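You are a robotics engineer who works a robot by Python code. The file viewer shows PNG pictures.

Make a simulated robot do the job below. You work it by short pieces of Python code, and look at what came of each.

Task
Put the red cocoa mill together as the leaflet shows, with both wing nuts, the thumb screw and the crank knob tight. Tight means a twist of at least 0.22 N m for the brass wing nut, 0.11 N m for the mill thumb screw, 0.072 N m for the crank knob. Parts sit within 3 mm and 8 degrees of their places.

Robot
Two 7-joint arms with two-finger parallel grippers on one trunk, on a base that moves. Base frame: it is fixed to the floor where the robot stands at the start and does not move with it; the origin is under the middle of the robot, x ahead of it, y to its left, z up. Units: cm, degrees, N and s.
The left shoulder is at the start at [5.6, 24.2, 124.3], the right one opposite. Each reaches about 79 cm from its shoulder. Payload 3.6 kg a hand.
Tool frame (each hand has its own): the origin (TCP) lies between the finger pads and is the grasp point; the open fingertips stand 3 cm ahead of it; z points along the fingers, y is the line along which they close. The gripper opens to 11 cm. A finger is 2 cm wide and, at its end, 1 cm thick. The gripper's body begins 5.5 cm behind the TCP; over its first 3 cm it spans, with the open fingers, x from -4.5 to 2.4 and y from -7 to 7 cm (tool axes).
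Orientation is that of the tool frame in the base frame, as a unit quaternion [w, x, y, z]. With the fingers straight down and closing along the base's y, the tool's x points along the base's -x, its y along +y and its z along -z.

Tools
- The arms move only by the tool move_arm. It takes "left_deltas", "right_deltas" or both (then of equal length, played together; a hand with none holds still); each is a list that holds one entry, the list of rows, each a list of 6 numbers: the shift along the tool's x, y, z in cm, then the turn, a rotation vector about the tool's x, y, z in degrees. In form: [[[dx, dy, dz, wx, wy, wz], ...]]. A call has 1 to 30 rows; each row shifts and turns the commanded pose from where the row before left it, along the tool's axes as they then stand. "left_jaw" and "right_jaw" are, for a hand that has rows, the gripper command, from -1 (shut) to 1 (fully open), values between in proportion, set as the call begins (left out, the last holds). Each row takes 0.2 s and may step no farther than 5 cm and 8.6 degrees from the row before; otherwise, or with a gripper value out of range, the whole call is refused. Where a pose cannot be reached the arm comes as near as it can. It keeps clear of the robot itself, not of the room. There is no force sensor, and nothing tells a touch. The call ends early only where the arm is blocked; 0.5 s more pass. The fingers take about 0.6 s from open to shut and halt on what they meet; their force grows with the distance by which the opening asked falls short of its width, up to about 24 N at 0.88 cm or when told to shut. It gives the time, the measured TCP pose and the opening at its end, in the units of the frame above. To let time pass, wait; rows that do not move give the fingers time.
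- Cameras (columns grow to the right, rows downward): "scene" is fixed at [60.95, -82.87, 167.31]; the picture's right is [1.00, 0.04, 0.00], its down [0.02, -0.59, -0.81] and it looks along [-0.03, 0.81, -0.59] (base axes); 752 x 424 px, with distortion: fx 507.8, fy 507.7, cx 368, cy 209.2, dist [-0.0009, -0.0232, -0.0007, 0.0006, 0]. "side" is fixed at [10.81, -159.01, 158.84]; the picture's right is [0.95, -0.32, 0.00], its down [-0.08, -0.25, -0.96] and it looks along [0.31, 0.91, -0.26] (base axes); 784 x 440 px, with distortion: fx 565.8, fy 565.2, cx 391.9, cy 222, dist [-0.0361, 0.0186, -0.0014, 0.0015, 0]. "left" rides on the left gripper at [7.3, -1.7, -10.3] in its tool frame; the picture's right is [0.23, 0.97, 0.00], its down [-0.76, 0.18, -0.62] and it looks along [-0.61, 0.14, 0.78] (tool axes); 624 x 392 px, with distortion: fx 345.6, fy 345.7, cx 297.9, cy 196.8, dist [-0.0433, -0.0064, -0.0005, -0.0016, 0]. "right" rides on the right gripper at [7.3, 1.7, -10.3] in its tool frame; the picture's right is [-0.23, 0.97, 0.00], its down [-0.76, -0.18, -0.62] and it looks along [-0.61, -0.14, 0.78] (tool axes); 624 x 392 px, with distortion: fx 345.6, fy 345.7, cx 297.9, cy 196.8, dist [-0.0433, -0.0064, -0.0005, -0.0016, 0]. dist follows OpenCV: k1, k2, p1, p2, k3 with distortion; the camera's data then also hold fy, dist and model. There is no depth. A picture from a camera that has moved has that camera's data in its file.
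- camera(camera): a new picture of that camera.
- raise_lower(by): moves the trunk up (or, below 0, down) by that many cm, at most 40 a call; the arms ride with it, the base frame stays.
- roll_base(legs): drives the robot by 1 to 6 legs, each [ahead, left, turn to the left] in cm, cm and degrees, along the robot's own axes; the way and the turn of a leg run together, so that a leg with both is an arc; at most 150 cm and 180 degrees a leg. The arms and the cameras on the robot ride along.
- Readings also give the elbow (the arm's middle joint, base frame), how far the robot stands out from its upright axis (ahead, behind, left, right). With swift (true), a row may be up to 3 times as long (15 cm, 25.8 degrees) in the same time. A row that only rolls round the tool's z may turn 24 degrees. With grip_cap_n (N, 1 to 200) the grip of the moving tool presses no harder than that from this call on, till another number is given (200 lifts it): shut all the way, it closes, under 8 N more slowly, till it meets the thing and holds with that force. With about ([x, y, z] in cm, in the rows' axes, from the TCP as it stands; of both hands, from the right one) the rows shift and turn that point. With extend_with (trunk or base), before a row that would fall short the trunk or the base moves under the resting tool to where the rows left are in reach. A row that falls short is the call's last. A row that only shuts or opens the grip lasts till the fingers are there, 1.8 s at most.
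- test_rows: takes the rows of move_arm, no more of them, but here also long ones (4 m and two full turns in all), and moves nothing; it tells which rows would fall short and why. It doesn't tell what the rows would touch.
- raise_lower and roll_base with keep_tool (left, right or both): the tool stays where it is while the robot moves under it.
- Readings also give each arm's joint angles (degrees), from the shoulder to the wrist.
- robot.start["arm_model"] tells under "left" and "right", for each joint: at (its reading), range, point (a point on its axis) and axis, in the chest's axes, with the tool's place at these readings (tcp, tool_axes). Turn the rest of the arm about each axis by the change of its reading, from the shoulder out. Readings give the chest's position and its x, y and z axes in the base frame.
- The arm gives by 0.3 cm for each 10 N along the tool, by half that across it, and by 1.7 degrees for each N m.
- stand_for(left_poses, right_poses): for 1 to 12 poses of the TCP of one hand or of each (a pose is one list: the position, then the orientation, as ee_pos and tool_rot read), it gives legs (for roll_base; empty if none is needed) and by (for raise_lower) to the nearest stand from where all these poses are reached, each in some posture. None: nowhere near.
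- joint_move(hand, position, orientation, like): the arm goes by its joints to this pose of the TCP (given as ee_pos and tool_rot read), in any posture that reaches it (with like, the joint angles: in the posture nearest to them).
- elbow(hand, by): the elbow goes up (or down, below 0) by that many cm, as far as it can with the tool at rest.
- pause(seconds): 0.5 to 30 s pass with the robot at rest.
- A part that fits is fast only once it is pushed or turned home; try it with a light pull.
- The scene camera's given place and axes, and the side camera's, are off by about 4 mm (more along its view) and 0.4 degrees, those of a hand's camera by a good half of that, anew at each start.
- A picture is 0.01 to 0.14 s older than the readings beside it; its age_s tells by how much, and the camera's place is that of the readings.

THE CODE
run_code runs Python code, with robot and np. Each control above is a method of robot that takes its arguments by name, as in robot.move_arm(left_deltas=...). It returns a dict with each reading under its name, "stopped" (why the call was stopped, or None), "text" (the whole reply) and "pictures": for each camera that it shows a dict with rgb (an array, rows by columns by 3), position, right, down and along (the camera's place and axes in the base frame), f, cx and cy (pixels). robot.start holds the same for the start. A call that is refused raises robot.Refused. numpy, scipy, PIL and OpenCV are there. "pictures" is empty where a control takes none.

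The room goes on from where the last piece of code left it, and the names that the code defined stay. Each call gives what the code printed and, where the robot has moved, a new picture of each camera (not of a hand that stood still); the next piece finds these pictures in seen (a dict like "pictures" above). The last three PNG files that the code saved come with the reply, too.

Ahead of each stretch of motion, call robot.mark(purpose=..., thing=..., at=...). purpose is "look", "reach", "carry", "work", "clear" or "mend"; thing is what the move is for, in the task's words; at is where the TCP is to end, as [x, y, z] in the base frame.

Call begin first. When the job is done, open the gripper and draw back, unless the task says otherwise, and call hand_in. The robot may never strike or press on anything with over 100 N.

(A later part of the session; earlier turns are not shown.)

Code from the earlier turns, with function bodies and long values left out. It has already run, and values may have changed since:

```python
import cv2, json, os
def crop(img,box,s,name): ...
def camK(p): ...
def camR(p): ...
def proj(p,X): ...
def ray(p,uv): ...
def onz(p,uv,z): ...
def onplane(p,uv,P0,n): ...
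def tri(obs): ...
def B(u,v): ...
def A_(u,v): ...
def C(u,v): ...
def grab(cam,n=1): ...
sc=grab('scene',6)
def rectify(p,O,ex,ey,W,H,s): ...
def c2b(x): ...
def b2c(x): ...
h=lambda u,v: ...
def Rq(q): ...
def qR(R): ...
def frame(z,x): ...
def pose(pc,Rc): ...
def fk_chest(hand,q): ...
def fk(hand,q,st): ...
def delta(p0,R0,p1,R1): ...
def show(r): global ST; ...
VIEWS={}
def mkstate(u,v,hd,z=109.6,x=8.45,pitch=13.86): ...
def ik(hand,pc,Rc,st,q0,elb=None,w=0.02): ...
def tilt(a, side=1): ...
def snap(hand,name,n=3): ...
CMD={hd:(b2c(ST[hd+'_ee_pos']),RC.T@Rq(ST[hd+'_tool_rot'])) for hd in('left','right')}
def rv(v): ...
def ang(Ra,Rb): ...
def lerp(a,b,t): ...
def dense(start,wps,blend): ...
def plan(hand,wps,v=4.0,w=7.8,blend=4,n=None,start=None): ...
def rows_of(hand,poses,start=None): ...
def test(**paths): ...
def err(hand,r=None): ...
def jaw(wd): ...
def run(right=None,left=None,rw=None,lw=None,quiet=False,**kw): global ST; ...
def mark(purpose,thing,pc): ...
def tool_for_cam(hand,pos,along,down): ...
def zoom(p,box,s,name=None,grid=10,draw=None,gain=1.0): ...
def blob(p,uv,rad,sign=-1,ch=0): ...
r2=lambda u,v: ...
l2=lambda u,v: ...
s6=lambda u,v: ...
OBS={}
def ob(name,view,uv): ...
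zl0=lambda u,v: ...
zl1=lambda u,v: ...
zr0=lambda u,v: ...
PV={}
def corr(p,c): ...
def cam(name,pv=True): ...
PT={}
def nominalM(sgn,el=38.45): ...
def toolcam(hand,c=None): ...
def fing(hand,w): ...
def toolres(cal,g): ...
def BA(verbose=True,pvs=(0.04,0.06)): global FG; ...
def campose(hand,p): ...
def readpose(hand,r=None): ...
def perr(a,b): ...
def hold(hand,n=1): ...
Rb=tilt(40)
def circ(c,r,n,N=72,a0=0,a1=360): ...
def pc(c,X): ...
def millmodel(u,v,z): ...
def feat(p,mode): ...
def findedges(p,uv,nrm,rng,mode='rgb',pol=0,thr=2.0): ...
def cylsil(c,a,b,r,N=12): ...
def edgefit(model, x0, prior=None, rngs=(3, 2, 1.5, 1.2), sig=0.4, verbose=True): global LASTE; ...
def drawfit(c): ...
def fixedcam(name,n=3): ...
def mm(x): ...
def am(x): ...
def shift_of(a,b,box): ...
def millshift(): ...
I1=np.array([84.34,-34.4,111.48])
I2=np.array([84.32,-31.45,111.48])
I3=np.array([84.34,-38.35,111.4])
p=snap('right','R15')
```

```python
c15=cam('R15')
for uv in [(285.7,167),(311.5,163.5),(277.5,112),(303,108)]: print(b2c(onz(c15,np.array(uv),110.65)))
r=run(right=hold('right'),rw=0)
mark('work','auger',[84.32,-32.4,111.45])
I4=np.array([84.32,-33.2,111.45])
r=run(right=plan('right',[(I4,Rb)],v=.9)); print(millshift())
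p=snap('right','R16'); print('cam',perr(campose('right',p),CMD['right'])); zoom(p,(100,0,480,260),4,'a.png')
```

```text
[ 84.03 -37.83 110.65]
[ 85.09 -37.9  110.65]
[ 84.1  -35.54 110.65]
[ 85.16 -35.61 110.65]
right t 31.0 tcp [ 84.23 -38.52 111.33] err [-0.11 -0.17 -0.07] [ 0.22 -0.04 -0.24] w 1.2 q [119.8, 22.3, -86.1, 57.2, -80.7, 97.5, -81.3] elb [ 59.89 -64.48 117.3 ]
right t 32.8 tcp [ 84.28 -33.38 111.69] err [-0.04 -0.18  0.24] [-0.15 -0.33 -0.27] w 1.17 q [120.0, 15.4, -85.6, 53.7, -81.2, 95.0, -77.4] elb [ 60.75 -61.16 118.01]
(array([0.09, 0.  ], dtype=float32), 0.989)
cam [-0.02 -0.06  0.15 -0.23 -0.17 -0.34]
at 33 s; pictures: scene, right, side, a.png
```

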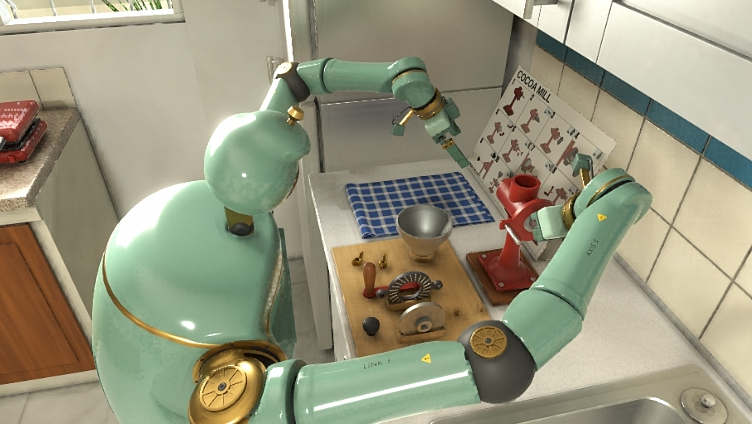

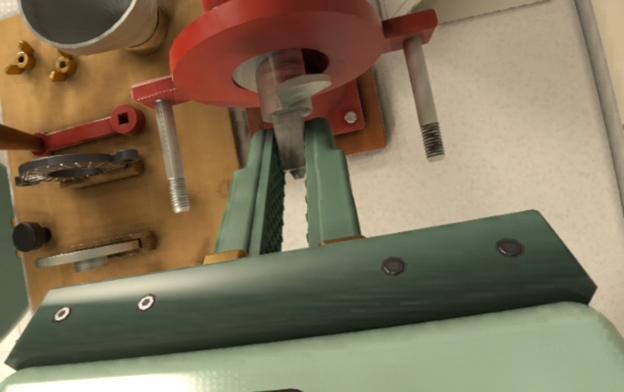

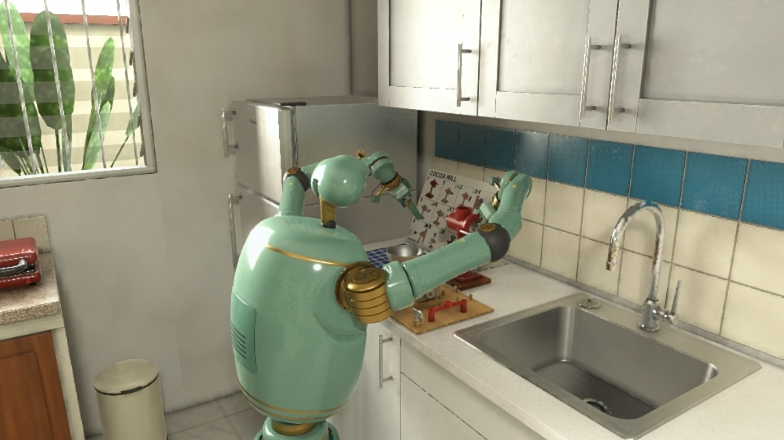

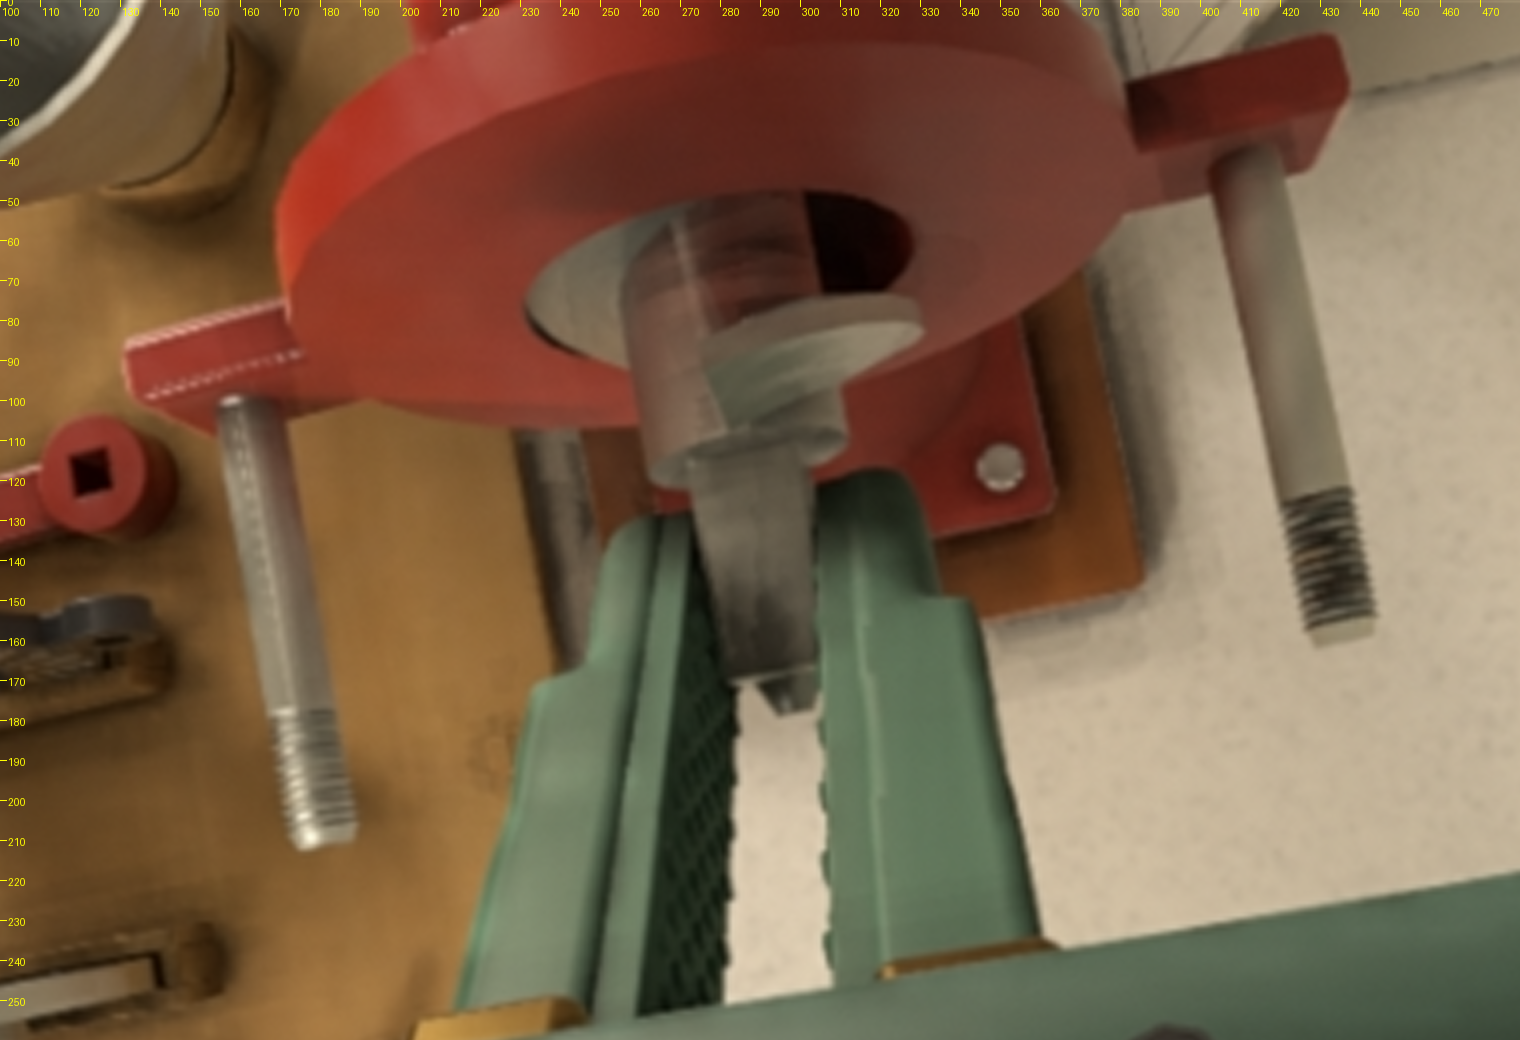

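```python
def both(hand):
    p=robot.camera(camera=hand)['pictures'][hand]; a=perr(campose(hand,p),CMD[hand]); b=perr(readpose(hand),CMD[hand]); return (a+b)/2
for v_ in(-32.3,-31.8,-31.3):
    r=run(right=plan('right',[(np.array([84.3,v_,111.68]),Rb)],v=.6),quiet=True); e=both('right'); print(v_,e,millshift())
    if e[1]<-.4: break
p=snap('right','R17'); zoom(p,(100,0,480,260),4,'a.png')
```

```text
-32.3 [ 0.16 -0.05 -0.01 -0.06 -0.12 -0.04] (array([ 0.1, -0. ], dtype=float32), 0.989)
-31.8 [ 0.01 -0.4   0.1  -0.14 -0.04 -0.16] (array([ 0.08, -0.03], dtype=float32), 0.988)
at 35 s; pictures: scene, right, side, a.png
```

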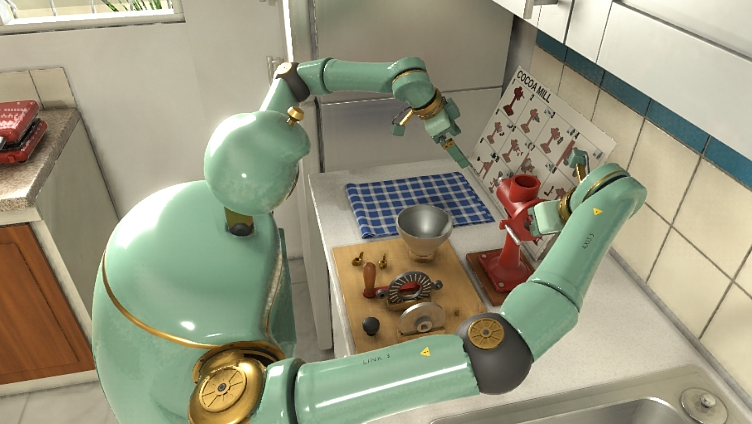

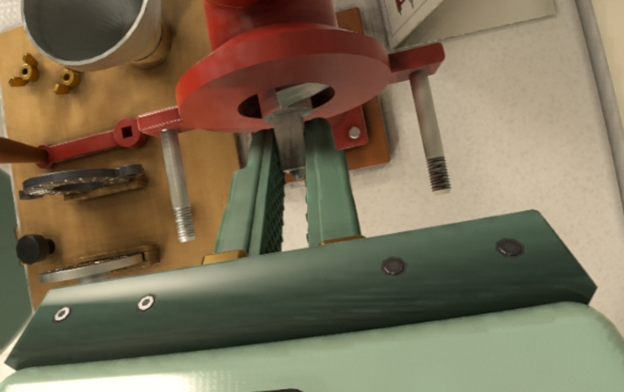

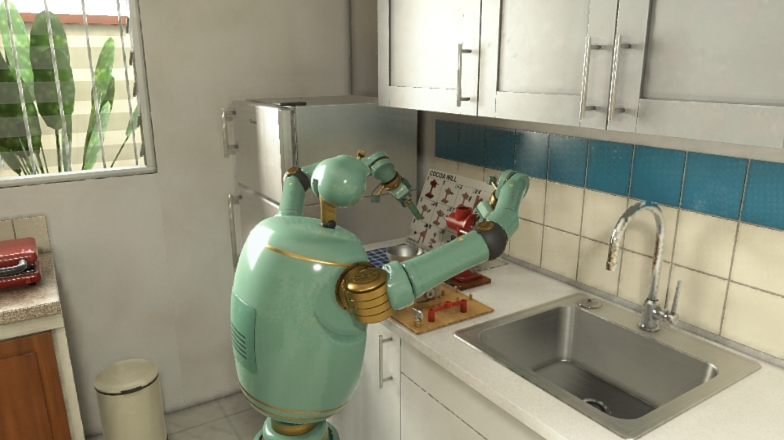

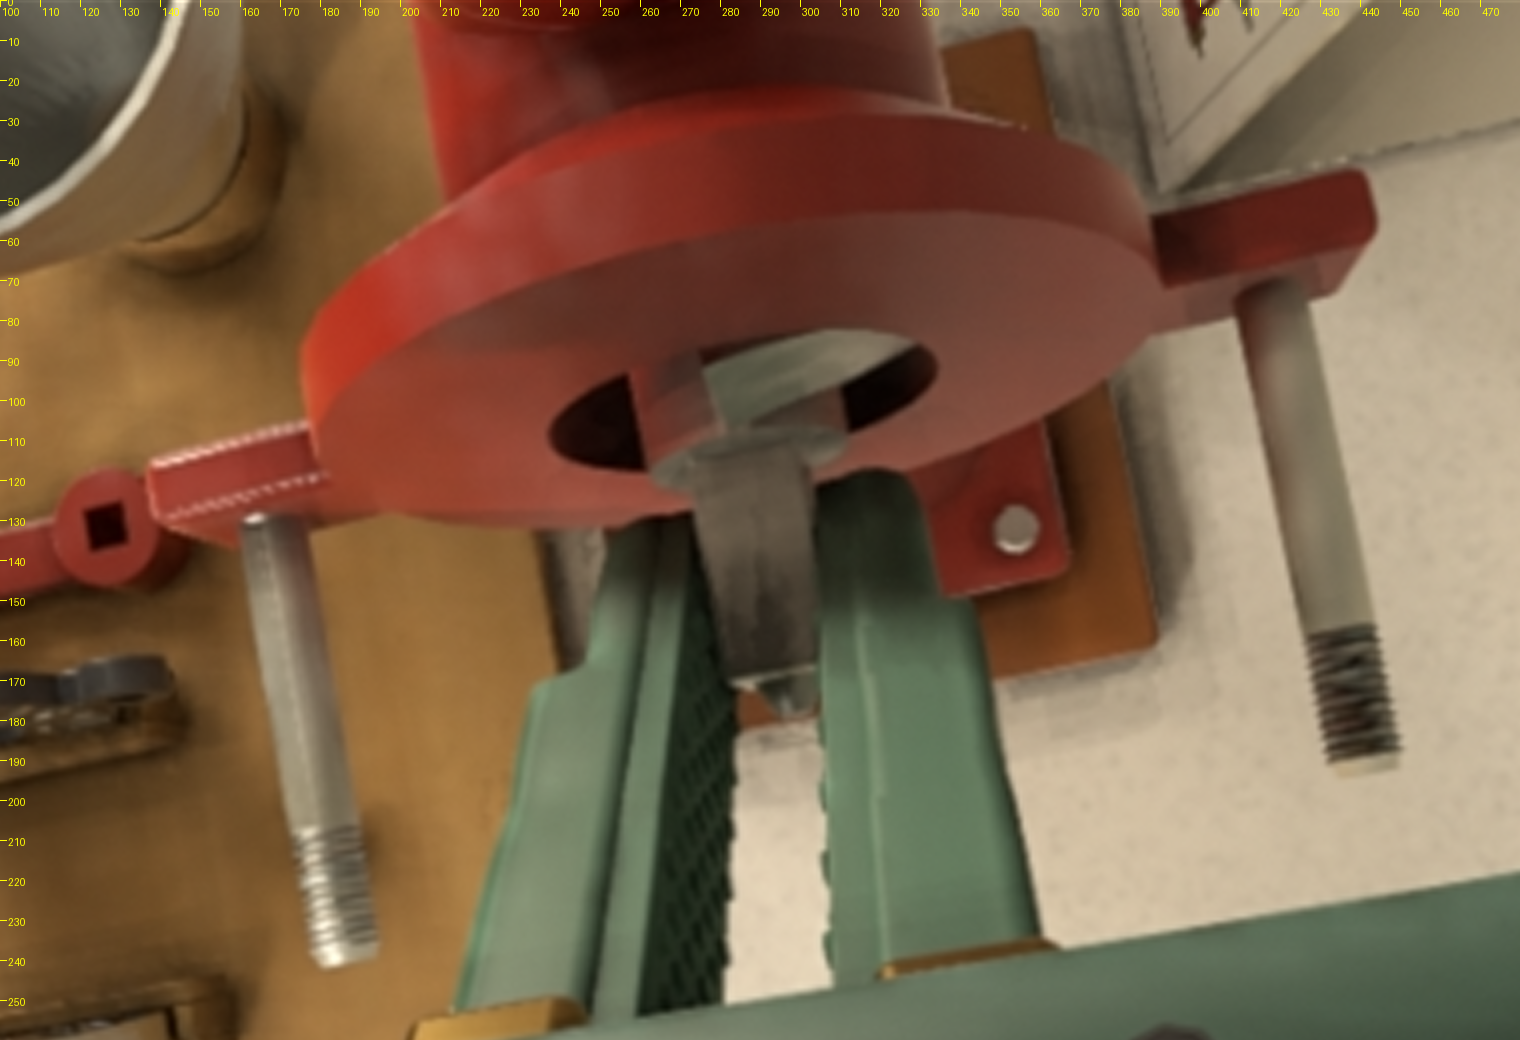

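```python
def imshift(a,b,box):
    x0,y0,x1,y1=box; A=np.asarray(a['rgb'],np.float32)[y0:y1,x0:x1].mean(2); Bb=np.asarray(b['rgb'],np.float32)[y0:y1,x0:x1].mean(2)
    w=np.eye(2,3,dtype=np.float32)
    try: cc,w=cv2.findTransformECC(A,Bb,w,cv2.MOTION_TRANSLATION,(3,80,1e-5),None,3)
    except Exception as e: return None
    return w[:,2].round(2),round(cc,3)
for v_ in(-31.55,-32.5):
    r=run(right=plan('right',[(np.array([84.3,v_,111.7]),Rb)],v=.6),quiet=True); e=both('right'); p=grab('right',1)
    print(v_,e,millshift(),'mill in hand cam',imshift(VIEWS['R17'],p,(395,35,455,90)),'auger',imshift(VIEWS['R17'],p,(280,155,305,185)))
```

```text
-31.55 [ 0.03 -0.62  0.11 -0.22 -0.08 -0.03] (array([ 0.07, -0.01], dtype=float32), 0.988) mill in hand cam (array([-0.51,  0.42], dtype=float32), 0.978) auger (array([-0.11, -0.17], dtype=float32), 0.994)
-32.5 [-0.01  0.06  0.05 -0.04 -0.12  0.02] (array([ 0.09, -0.02], dtype=float32), 0.988) mill in hand cam (array([-1.5 , -6.49], dtype=float32), 0.987) auger (array([-0.32, -0.53], dtype=float32), 0.956)
at 36 s; pictures: scene, right, side
```

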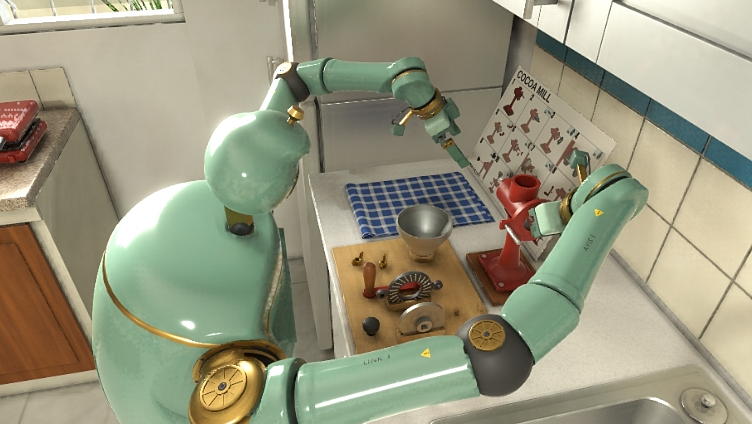

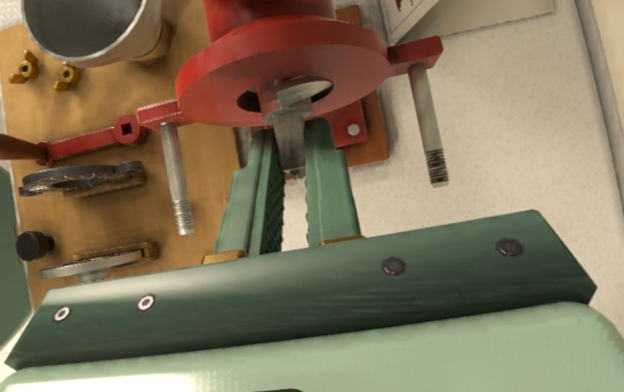

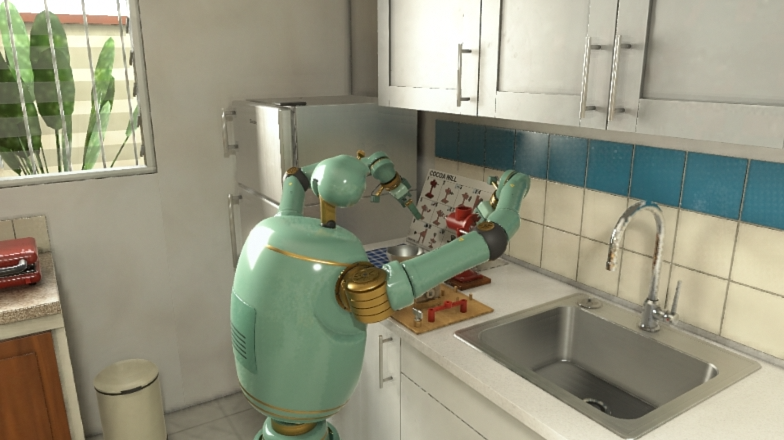

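```python
BL={'crank':(.75,-1,0),'n1':(.42,-1,0),'n2':(.42,-1,0),'rv1':(.7,1,1),'rv2':(.7,1,1),'rv3':(.7,1,1),'b1':(.6,-1,0),'b2':(.6,-1,0),'bC':(.65,-1,0)}
def addobs(vn,keys,maxd=4):
    c=cam(vn); out={}
    for k in keys:
        rad,sg_,ch=BL[k]; uv=pc(c,PT[k])[0]; dep=(c2b(PT[k])-c['position'])@c['along']
        o=blob(VIEWS[vn],uv,max(rad*c['f']/dep,3),sg_,ch); out[k]=(o-uv).round(1).tolist()
        if np.linalg.norm(o-uv)<maxd: ob(k,vn,o)
    print(vn,out)
addobs('R13',['crank','n1','n2']);addobs('R14',['crank','n1','n2']);addobs('R15',['crank','n1','n2','rv3']);addobs('R16',['crank','n1','n2','rv3']);addobs('R17',['crank','n1','n2','rv3'])
for k in('stud1 tip','stud2 tip'): OBS[k].pop('R12')
BA(['rv3','crank','n1','n2'],pvs=(.06,.07))
for v in('R12','R13','R14','R15','R16','R17'): print(v,PV[v])
zoom(VIEWS['R11'],(0,0,220,250),6,'a.png'); zoom(VIEWS['R15'],(0,50,170,240),7,'b.png'); zoom(VIEWS['R9'],(0,0,220,250),5,'c.png')
```

```text
R13 {'crank': [1.1, 0.3], 'n1': [0.6, -0.0], 'n2': [0.8, -0.1]}
R14 {'crank': [1.8, -1.3], 'n1': [0.9, -1.2], 'n2': [1.3, -1.2]}
R15 {'crank': [1.9, 0.7], 'n1': [1.1, 0.0], 'n2': [1.3, 0.1], 'rv3': [3.0, 1.5]}
R16 {'crank': [0.6, -2.4], 'n1': [0.2, -2.6], 'n2': [0.5, -2.4], 'rv3': [0.7, -2.5]}
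R17 {'crank': [0.7, 0.1], 'n1': [0.0, -0.3], 'n2': [0.4, -0.2], 'rv3': [1.5, 0.4]}
right [ 0.2  -0.03 -0.52 -0.37 -0.17  0.27] +- [0.02 0.05 0.08 0.09 0.07 0.07]
left [ 0.04  0.23  0.54 -0.07  0.11 -0.03] +- [0.02 0.05 0.07 0.1  0.07 0.06]
sc [-0.08 -0.06  1.08  0.02  0.09  0.24] +- [0.24 0.27 0.24 0.14 0.13 0.15]
sd [ 0.13  0.17 -0.38 -0.2  -0.2   0.2 ] +- [0.33 0.35 0.52 0.13 0.11 0.2 ]
FG [ 0.95  0.12  2.97  2.32 -6.53  4.62  2.55] rms 0.6584729996475125
n1 [ 54.25 -12.89  92.97] +- [0.07 0.05 0.09] {'L2': 0.1, 'sc': 0.5, 'L0': 0.3, 'L1': 0.1, 'R12': 0.2, 'R13': 0.0, 'R14': 0.1, 'R15': 0.1, 'R16': 0.2, 'R17': 0.1}
n2 [ 59.42 -14.91  92.96] +- [0.06 0.05 0.09] {'L2': 0.3, 'sc': 0.2, 'L0': 0.2, 'L1': 0.1, 'R12': 0.1, 'R13': 0.1, 'R14': 0.1, 'R15': 0.2, 'R16': 0.1, 'R17': 0.0}
crank [ 65.81 -22.49  93.42] +- [0.06 0.05 0.09] {'L2': 0.2, 'R2': 0.8, 'L0': 0.2, 'R0': 0.2, 'R12': 0.1, 'R13': 0.2, 'R14': 0.4, 'R15': 0.2, 'R16': 0.1, 'R17': 0.0}
rv3 [ 87.74 -27.53  94.03] +- [0.04 0.08 0.19] {'sc': 0.2, 'R12': 0.5, 'R15': 0.9, 'R16': 0.5, 'R17': 0.2}
cost 102.3390850933237 dof 189
R12 [ 0.05  0.02 -0.03  0.    0.    0.02]
R13 [-0.   -0.02 -0.01  0.02 -0.01  0.01]
R14 [-0.04  0.04 -0.01 -0.04 -0.03 -0.02]
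R15 [-0.07 -0.06  0.01  0.03 -0.02 -0.03]
R16 [ 0.03  0.13 -0.   -0.1   0.01 -0.03]
R17 [-0.01 -0.04  0.03  0.02  0.02 -0.  ]
at 36 s; pictures: a.png, b.png, c.png
```

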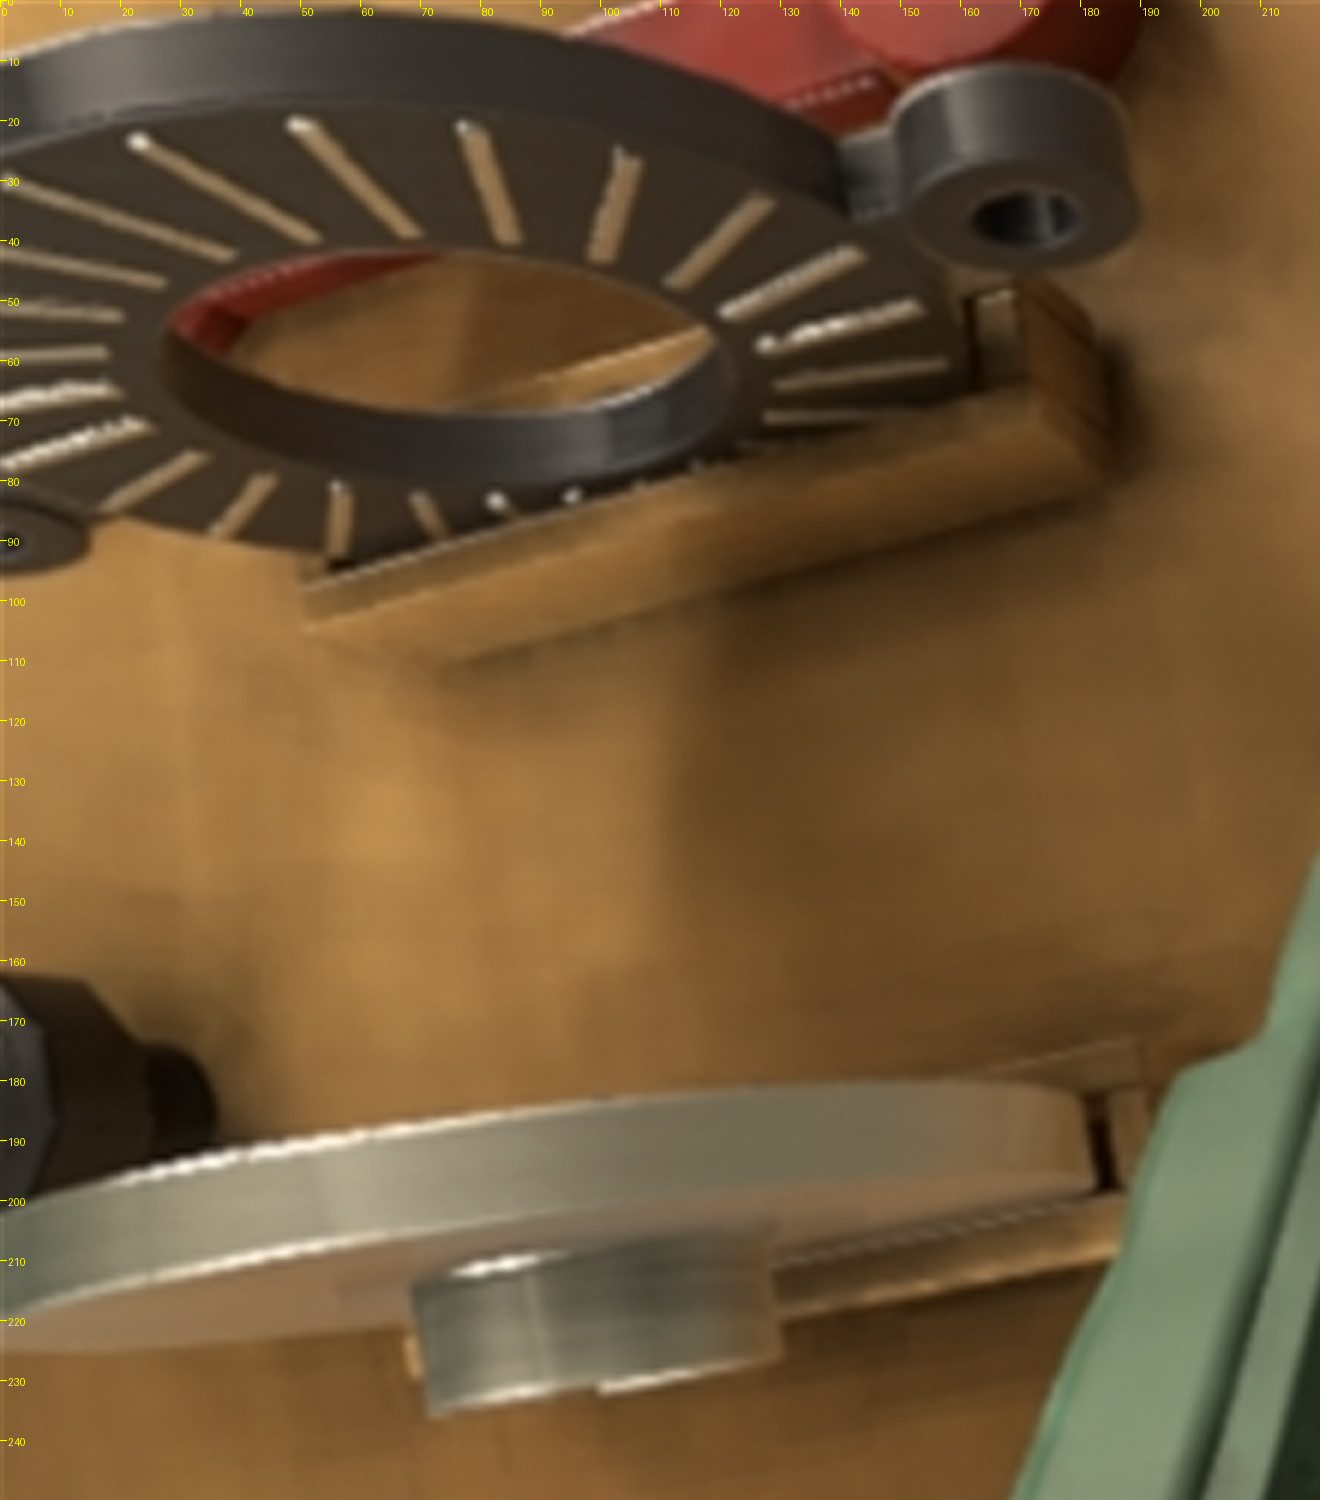

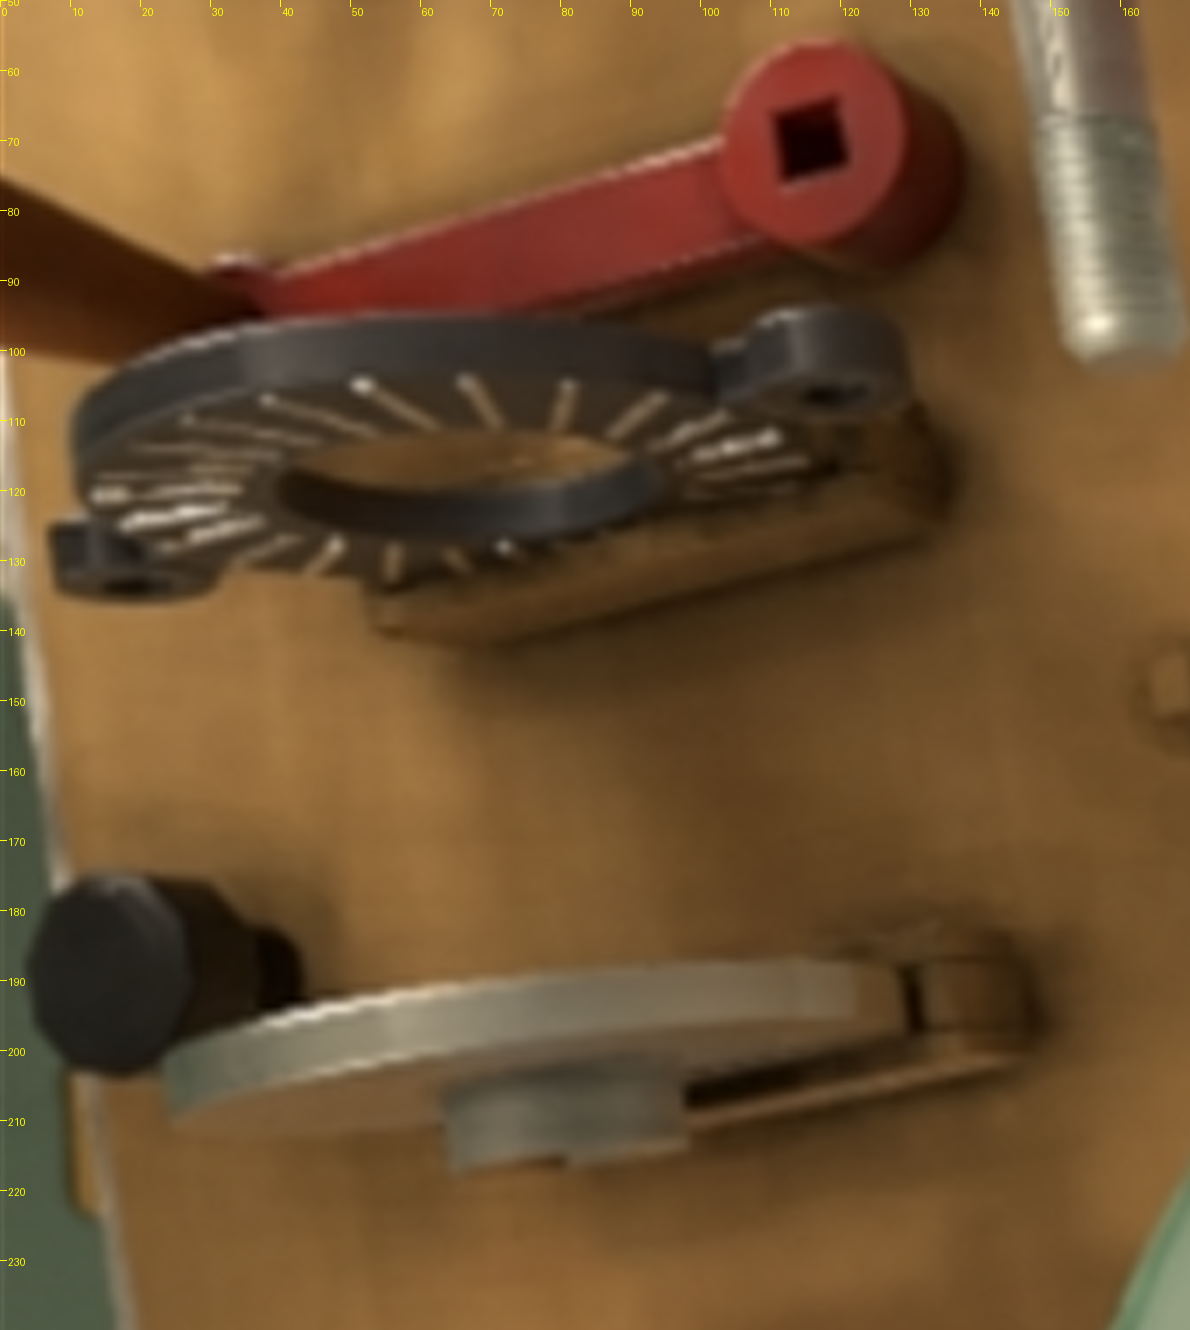

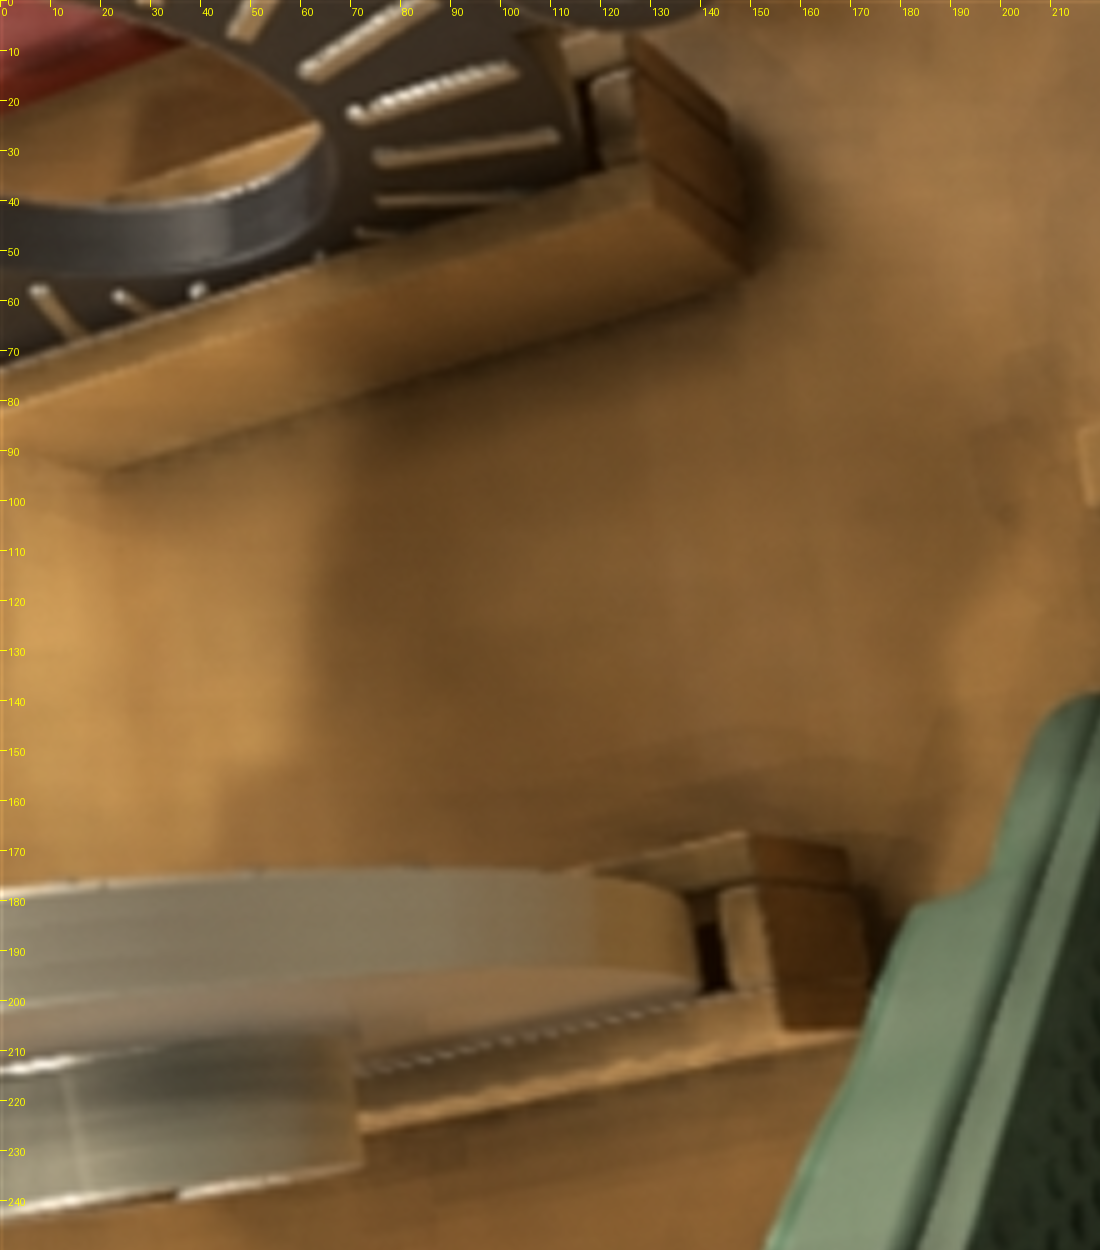

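```python
def pcirc(C,R,off,r,a0,a1,N=24):
    t=np.radians(np.linspace(a0,a1,N)); P=np.c_[off[0]+r*np.cos(t),np.full(N,off[1]),off[2]+r*np.sin(t)]; return np.array(C)+P@R.T
def ringcurves(C,R,g,spec):
    Ro,ri,t,re,rh,ef,eb=g; L=[]
    D={'out':((0,0,0),Ro),'outb':((0,t,0),Ro),'in':((0,0,0),ri),'inb':((0,t,0),ri),'e+':((HS,ef,0),re),'e+b':((HS,eb,0),re),'h+':((HS,ef,0),rh),'e-':((-HS,ef,0),re),'e-b':((-HS,eb,0),re),'h-':((-HS,ef,0),rh),'h+b':((HS,eb,0),rh),'h-b':((-HS,eb,0),rh)}
    for c,k,a0,a1,*o in spec: L.append((c,pcirc(C,R,D[k][0],D[k][1],a0,a1),o[0] if o else {}))
    return L
HS=5.6
c11,c15,c12,cs,cR2,cL2=[cam(k) for k in('R11','R15','R12','sc','R2','L2')]
X1=tri([(c11,np.array([171,36.])),(c15,np.array([117.7,106.3])),(cs,s6(622,302))]);X2=tri([(c15,np.array([17.5,133.4])),(cs,s6(277,360)),(cR2,r2(878,80))]);print(b2c(X1[0]),X1[1],b2c(X2[0]),X2[1])
spec=[(c11,'outb',45,85),(c11,'in',5,85),(c11,'inb',250,330),(c11,'e+',-100,0),(c11,'e+b',20,140),(c11,'h+',0,360),(c11,'e-',230,290),
(c15,'outb',40,140),(c15,'in',20,100),(c15,'inb',260,340),(c15,'e+b',20,120),(c15,'e-',180,280),(c15,'out',215,235),
(cs,'outb',60,150),(cs,'in',20,170),(cs,'e-',150,300),(cs,'e+',-80,20),(cs,'e+b',40,130),(cR2,'outb',30,100),(cR2,'in',40,140),(cL2,'outb',20,60),(cL2,'out',40,130)]
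def rm(x): return ringcurves(x[:3],rv(x[3:6]),x[6:],spec)
C0=(b2c(X1[0])+b2c(X2[0]))/2
xr=edgefit(rm,list(C0)+[0,0,0,4.4,2.3,.8,.95,.42,0,.8],prior=[.5,.5,.5,3,3,2,.2,.2,.2,.2,.1,.1,.2],rngs=(4,3,2,1.5,1.2))
zoom(c11,(0,0,220,120),6,'a.png',draw=drawfit(c11)); zoom(c15,(0,80,150,150),9,'b.png',draw=drawfit(c15)); zoom(cs,(365,260,450,315),14,'c.png',draw=drawfit(cs))
```

```text
[ 67.53 -27.5   96.42] [array([-3. , -1.7]), array([0.9, 0. ]), array([0.3, 0.4])] [ 56.05 -27.48  96.24] [array([0. , 0.7]), array([0.3, 0.3]), array([ 1.4, -0.4])]
fit [61.794, -27.341, 95.915, 1.071, 0.857, 0.704, 4.515, 2.452, 0.727, 0.999, 0.429, -0.022, 0.818] 
 +- [0.014, 0.014, 0.021, 0.164, 0.212, 0.112, 0.022, 0.016, 0.015, 0.011, 0.01, 0.012, 0.015] 
 res [(24, -0.17, 0.33), (17, 0.0, 0.67), (19, 0.13, 0.56), (24, 0.05, 0.2), (24, -0.16, 0.2), (21, 0.04, 0.16), (21, 0.22, 0.09), (21, 0.25, 0.37), (17, 0.34, 0.43), (23, -0.24, 0.64), (21, 0.2, 0.48), (24, -0.29, 0.16), (18, 0.25, 0.63), (24, 0.4, 0.28), (18, 0.32, 0.58), (21, -0.5, 0.19), (24, -0.39, 0.41), (24, 0.39, 0.25), (24, -0.36, 0.43), (21, -0.37, 0.6), (21, -0.11, 0.38), (24, 0.14, 0.28)]
at 36 s; pictures: a.png, b.png, c.png
```

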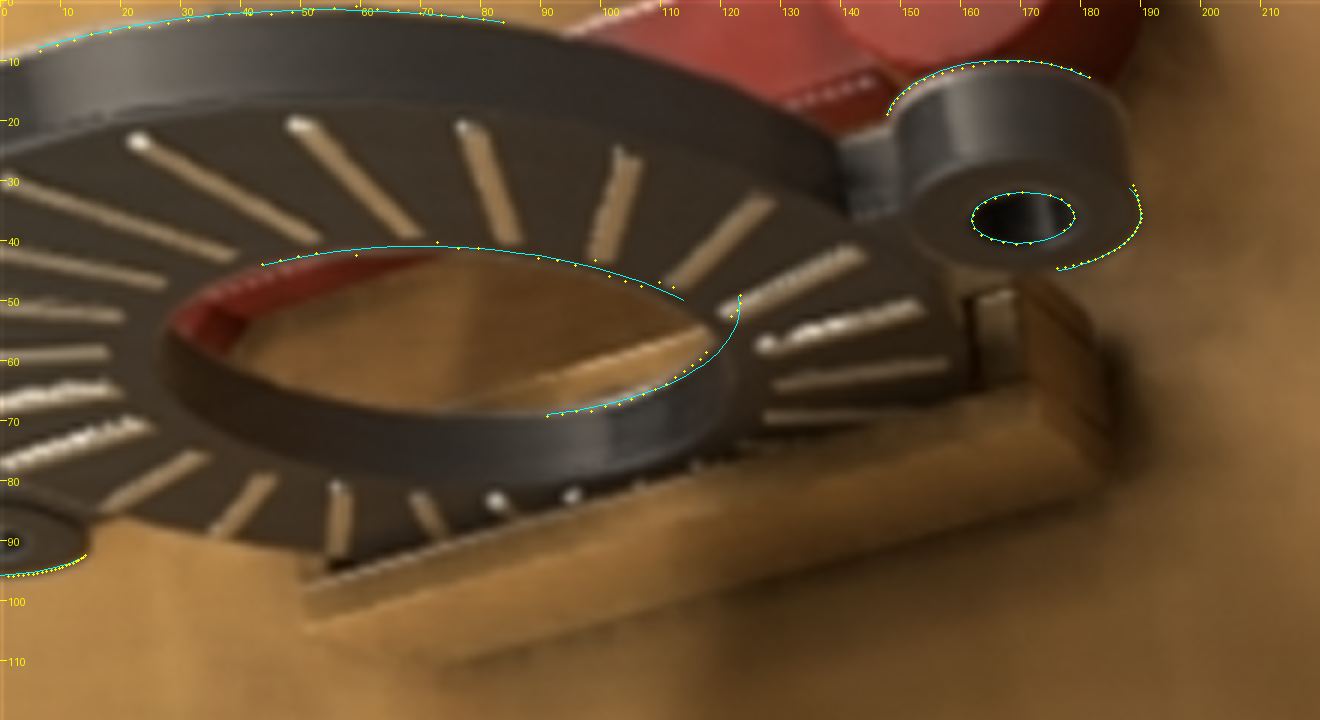

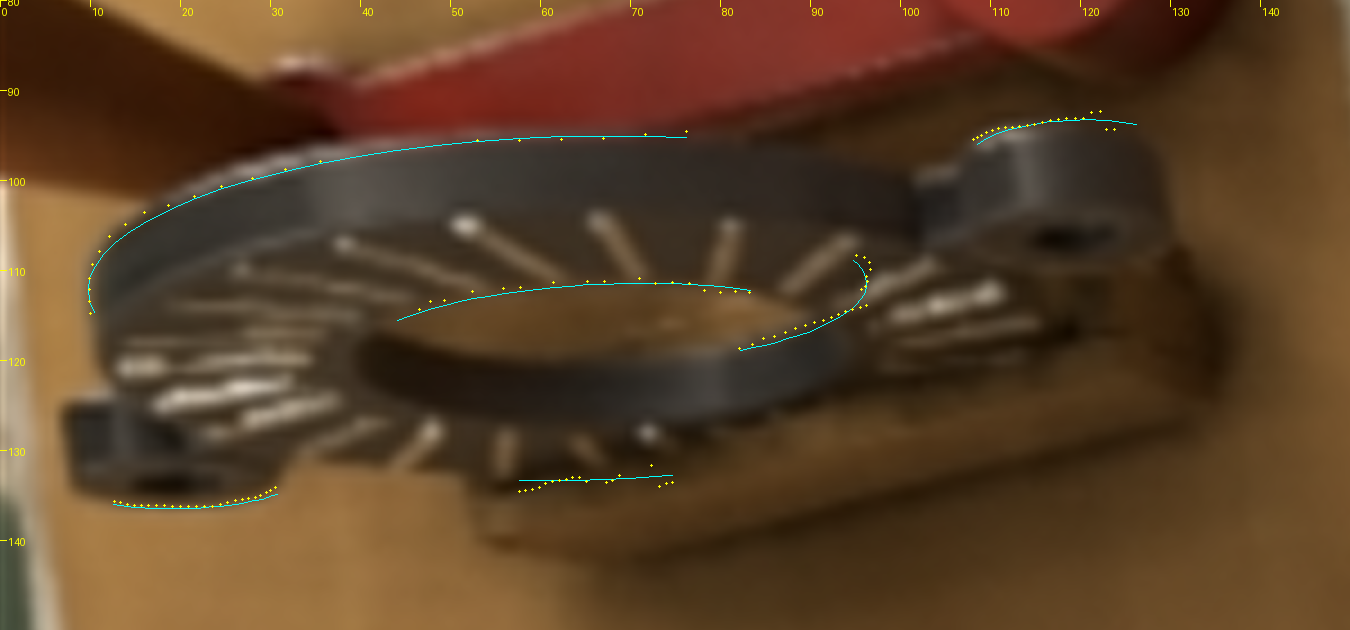

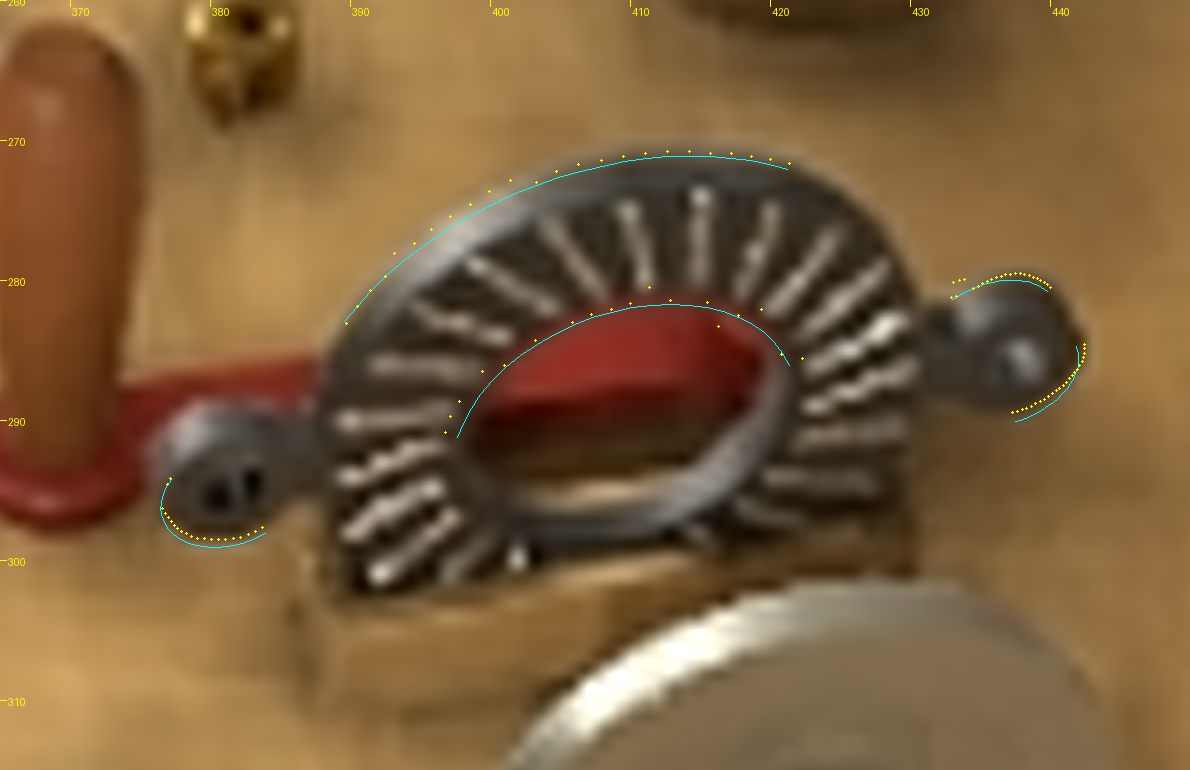

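```python
def sd_cyl(a,b,r):
    a=np.array(a,float);b=np.array(b,float);L=np.linalg.norm(b-a);d=(b-a)/L
    def f(P):
        t=(P-a)@d; rad=np.linalg.norm(P-a-t[:,None]*d,axis=1)-r; ax=np.abs(t-L/2)-L/2
        return np.minimum(np.maximum(rad,ax),0)+np.hypot(np.maximum(rad,0),np.maximum(ax,0))
    return f
def sd_box(lo,hi):
    lo=np.array(lo,float);hi=np.array(hi,float)
    def f(P):
        q=np.abs(P-(lo+hi)/2)-(hi-lo)/2; return np.minimum(q.max(1),0)+np.linalg.norm(np.maximum(q,0),axis=1)
    return f
MU,MV,MZ=84.27,-28.6,110.15
def sd_leaf(P):
    n=np.array([-.93,0,.367]); d=(P-[92.8,0,91.3])@n; e=np.maximum(np.maximum(np.abs(P[:,1]-1)-21.5,P[:,2]-119.8),0); return np.where(e>0,np.hypot(np.maximum(d,0),e),d)
OBST={'counter':sd_box([47.9,-150,80],[112,26.6,91.05]),'board':sd_box([49.5,-47.5,90],[76.4,-6.6,91.6]),'wall':sd_box([109,-150,80],[130,30,200]),'cab':sd_box([72.5,-150,146],[130,25,220]),'fridge':sd_box([42,27,0],[112,90,146]),
'leaf':sd_leaf,'millbase':sd_box([78,-30.6,90],[90.6,-15.6,94.2]),'column':sd_cyl([MU,-23.1,94],[MU,-23.1,108],2.4),'barrel':sd_cyl([MU,MV,MZ],[MU,-17.5,MZ],3.0),'boss':sd_cyl([MU,-17.5,MZ],[MU,-16.2,MZ],1.6),'tail':sd_cyl([MU,-17,MZ],[MU,-13.5,MZ],.7),'flange':sd_cyl([MU,MV,MZ],[MU,MV+.8,MZ],4.5),'throat':sd_cyl([MU,-23.1,MZ],[MU,-23.1,115.3],2.6),
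'ears':sd_box([MU-6.5,MV,MZ-.9],[MU+6.5,MV+.8,MZ+.9]),'stud1':sd_cyl([MU-5.6,MV,MZ],[MU-5.6,MV-5.1,MZ],.4),'stud2':sd_cyl([MU+5.6,MV,MZ],[MU+5.6,MV-5.1,MZ],.4),'augsq':sd_box([MU-.6,-32,MZ-.6],[MU+.6,MV,MZ+.6]),
'ring':sd_cyl([61.8,-27.35,95.95],[61.8,-26.55,95.95],4.5),'ringears':sd_box([55.2,-27.4,94.9],[68.4,-26.5,97]),'ringslot':sd_box([57.5,-28,91],[66.2,-25.9,93.6]),
'disc':sd_cyl([61.9,-35.3,95.9],[61.9,-34.4,95.9],4.4),'dischub':sd_cyl([61.9,-36.5,95.9],[61.9,-35.3,95.9],1.4),'discslot':sd_box([57.6,-35.9,91],[66.2,-33.8,93.6]),
'bridge':sd_box([55.8,-44.75,91],[68.9,-42.9,95.2]),'bridgeboss':sd_cyl([62.4,-43.85,94],[62.4,-43.85,96],1.05),'thumb':sd_box([51.3,-45.8,91],[53,-41.5,98]),'knob':sd_cyl([52.8,-32.7,91],[52.8,-32.7,94.7],1.6),
'handle':sd_cyl([54.7,-22.5,91],[54.7,-22.5,100.3],1.4),'crank':sd_box([54,-24,91],[67.3,-21,93.5]),'n1':sd_cyl([54.25,-12.9,91],[54.25,-12.9,94],1.9),'n2':sd_cyl([59.4,-14.9,91],[59.4,-14.9,94],1.9),
'hopper':sd_cyl([68.5,-13.5,98],[68.5,-13.5,101.6],5.6),'hopper2':sd_cyl([68.5,-13.5,91],[68.5,-13.5,98],3.8),'tap':sd_box([83,-80,91],[106,-75,127])}
def boxpts(lo,hi,st=.6):
    ax=[np.linspace(a,b,max(2,int(np.ceil((b-a)/st))+1)) for a,b in zip(lo,hi)]; G=np.stack(np.meshgrid(*ax,indexing='ij'),-1).reshape(-1,3)
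    return G[((G==lo)|(G==hi)).any(1)]
def handpts(hand,w):
    s=1 if hand=='right' else -1; F=[]
    for sg in(1,-1):
        for th,z0,z1 in((1.1,1.3,3),(1.8,-3.5,1.3),(2.5,-5.5,-3.5)):
            B_=boxpts(np.array([-1,w/2,z0]),np.array([1,w/2+th,z1]),.5); B_[:,1]*=sg; F.append(B_)
    t=np.linspace(0,2*np.pi,24)[:-1]
    W=np.concatenate([np.c_[5.3*np.cos(t),5.3*np.sin(t),np.full(len(t),z)] for z in np.arange(-25,-11,1.5)])
    return {'finger':np.concatenate(F),'body':np.concatenate([boxpts(np.array([-4.5,-7,-8.5]),np.array([2.4,7,-5.5]),.8),boxpts(np.array([-4.5,-6,-12]),np.array([3.5,6,-8.5]),1.)]),'wrist':W,'cam':boxpts(np.array([6,s*1.9-2.2,-13.8]),np.array([10.6,s*1.9+2.2,-9.3]),1.)}
def clear(hand,P,w,skip=(),extra=None,thr=1.5,start=None):
    H=handpts(hand,w); 
    if extra is not None: H['held']=extra
    Q=[]; prev=start or CMD[hand]
    for a in P: Q+=[lerp(prev,a,.5),a]; prev=a
    out={}
    for i,(p_,R_) in enumerate(Q):
        for hn,X in H.items():
            Y=X@R_.T+p_
            for on,f in OBST.items():
                if on in skip: continue
                d=f(Y).min()
                if d<thr and d<out.get((hn,on),(9,))[0]: out[(hn,on)]=(round(float(d),2),i/2)
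    print('clear',out)
def utilt(a,side=1):
    a=np.radians(a); return frame([np.sin(a),0,-np.cos(a)],np.array([np.cos(a),0,np.sin(a)])*side)
Rr=utilt(25); ringC=np.array([61.82,-26.96,95.97])
Gr=ringC+[.3,0,2.85]-3*Rr[:,2]; print(Gr)
st0=(np.array([84.3,-32.05,111.7]),Rb)
P=plan('right',[(np.array([84.0,-37.5,115.5]),Rb),(np.array([68,-31,112.5]),lerp((Gr,Rb),(Gr,Rr),.75)[1]),(Gr-4.5*Rr[:,2],Rr)],start=st0,blend=4)
clear('right',P,3.0,start=st0); test(right=P)
tc=toolcam('right')
for nm,X in(('ear+',[5.6,0,0]),('ear+ back',[5.6,1,0]),('ear-',[-5.6,0,0]),('c',[0,0,0])): print(nm,proj(tc,(ringC+X-Gr)@Rr))
# disc
c3,c4,c8,c6=[cam(k) for k in('R3','R4','R8','R6')]
zoom(c8,(0,20,200,160),7,'a.png')
```

```text
[ 60.85 -26.96 101.54]
clear {('finger', 'barrel'): (1.39, 0.0), ('finger', 'flange'): (1.39, 0.0), ('finger', 'ears'): (1.39, 0.0), ('finger', 'augsq'): (0.86, 0.5), ('finger', 'stud1'): (0.86, 6.0)}
{'right': 15} every row is in reach
ear+ [[277.78  32.62]]
ear+ back [[258.68  37.53]]
ear- [[321.74 239.69]]
c [[301.23 142.54]]
at 36 s; pictures: scene, side, a.png
```

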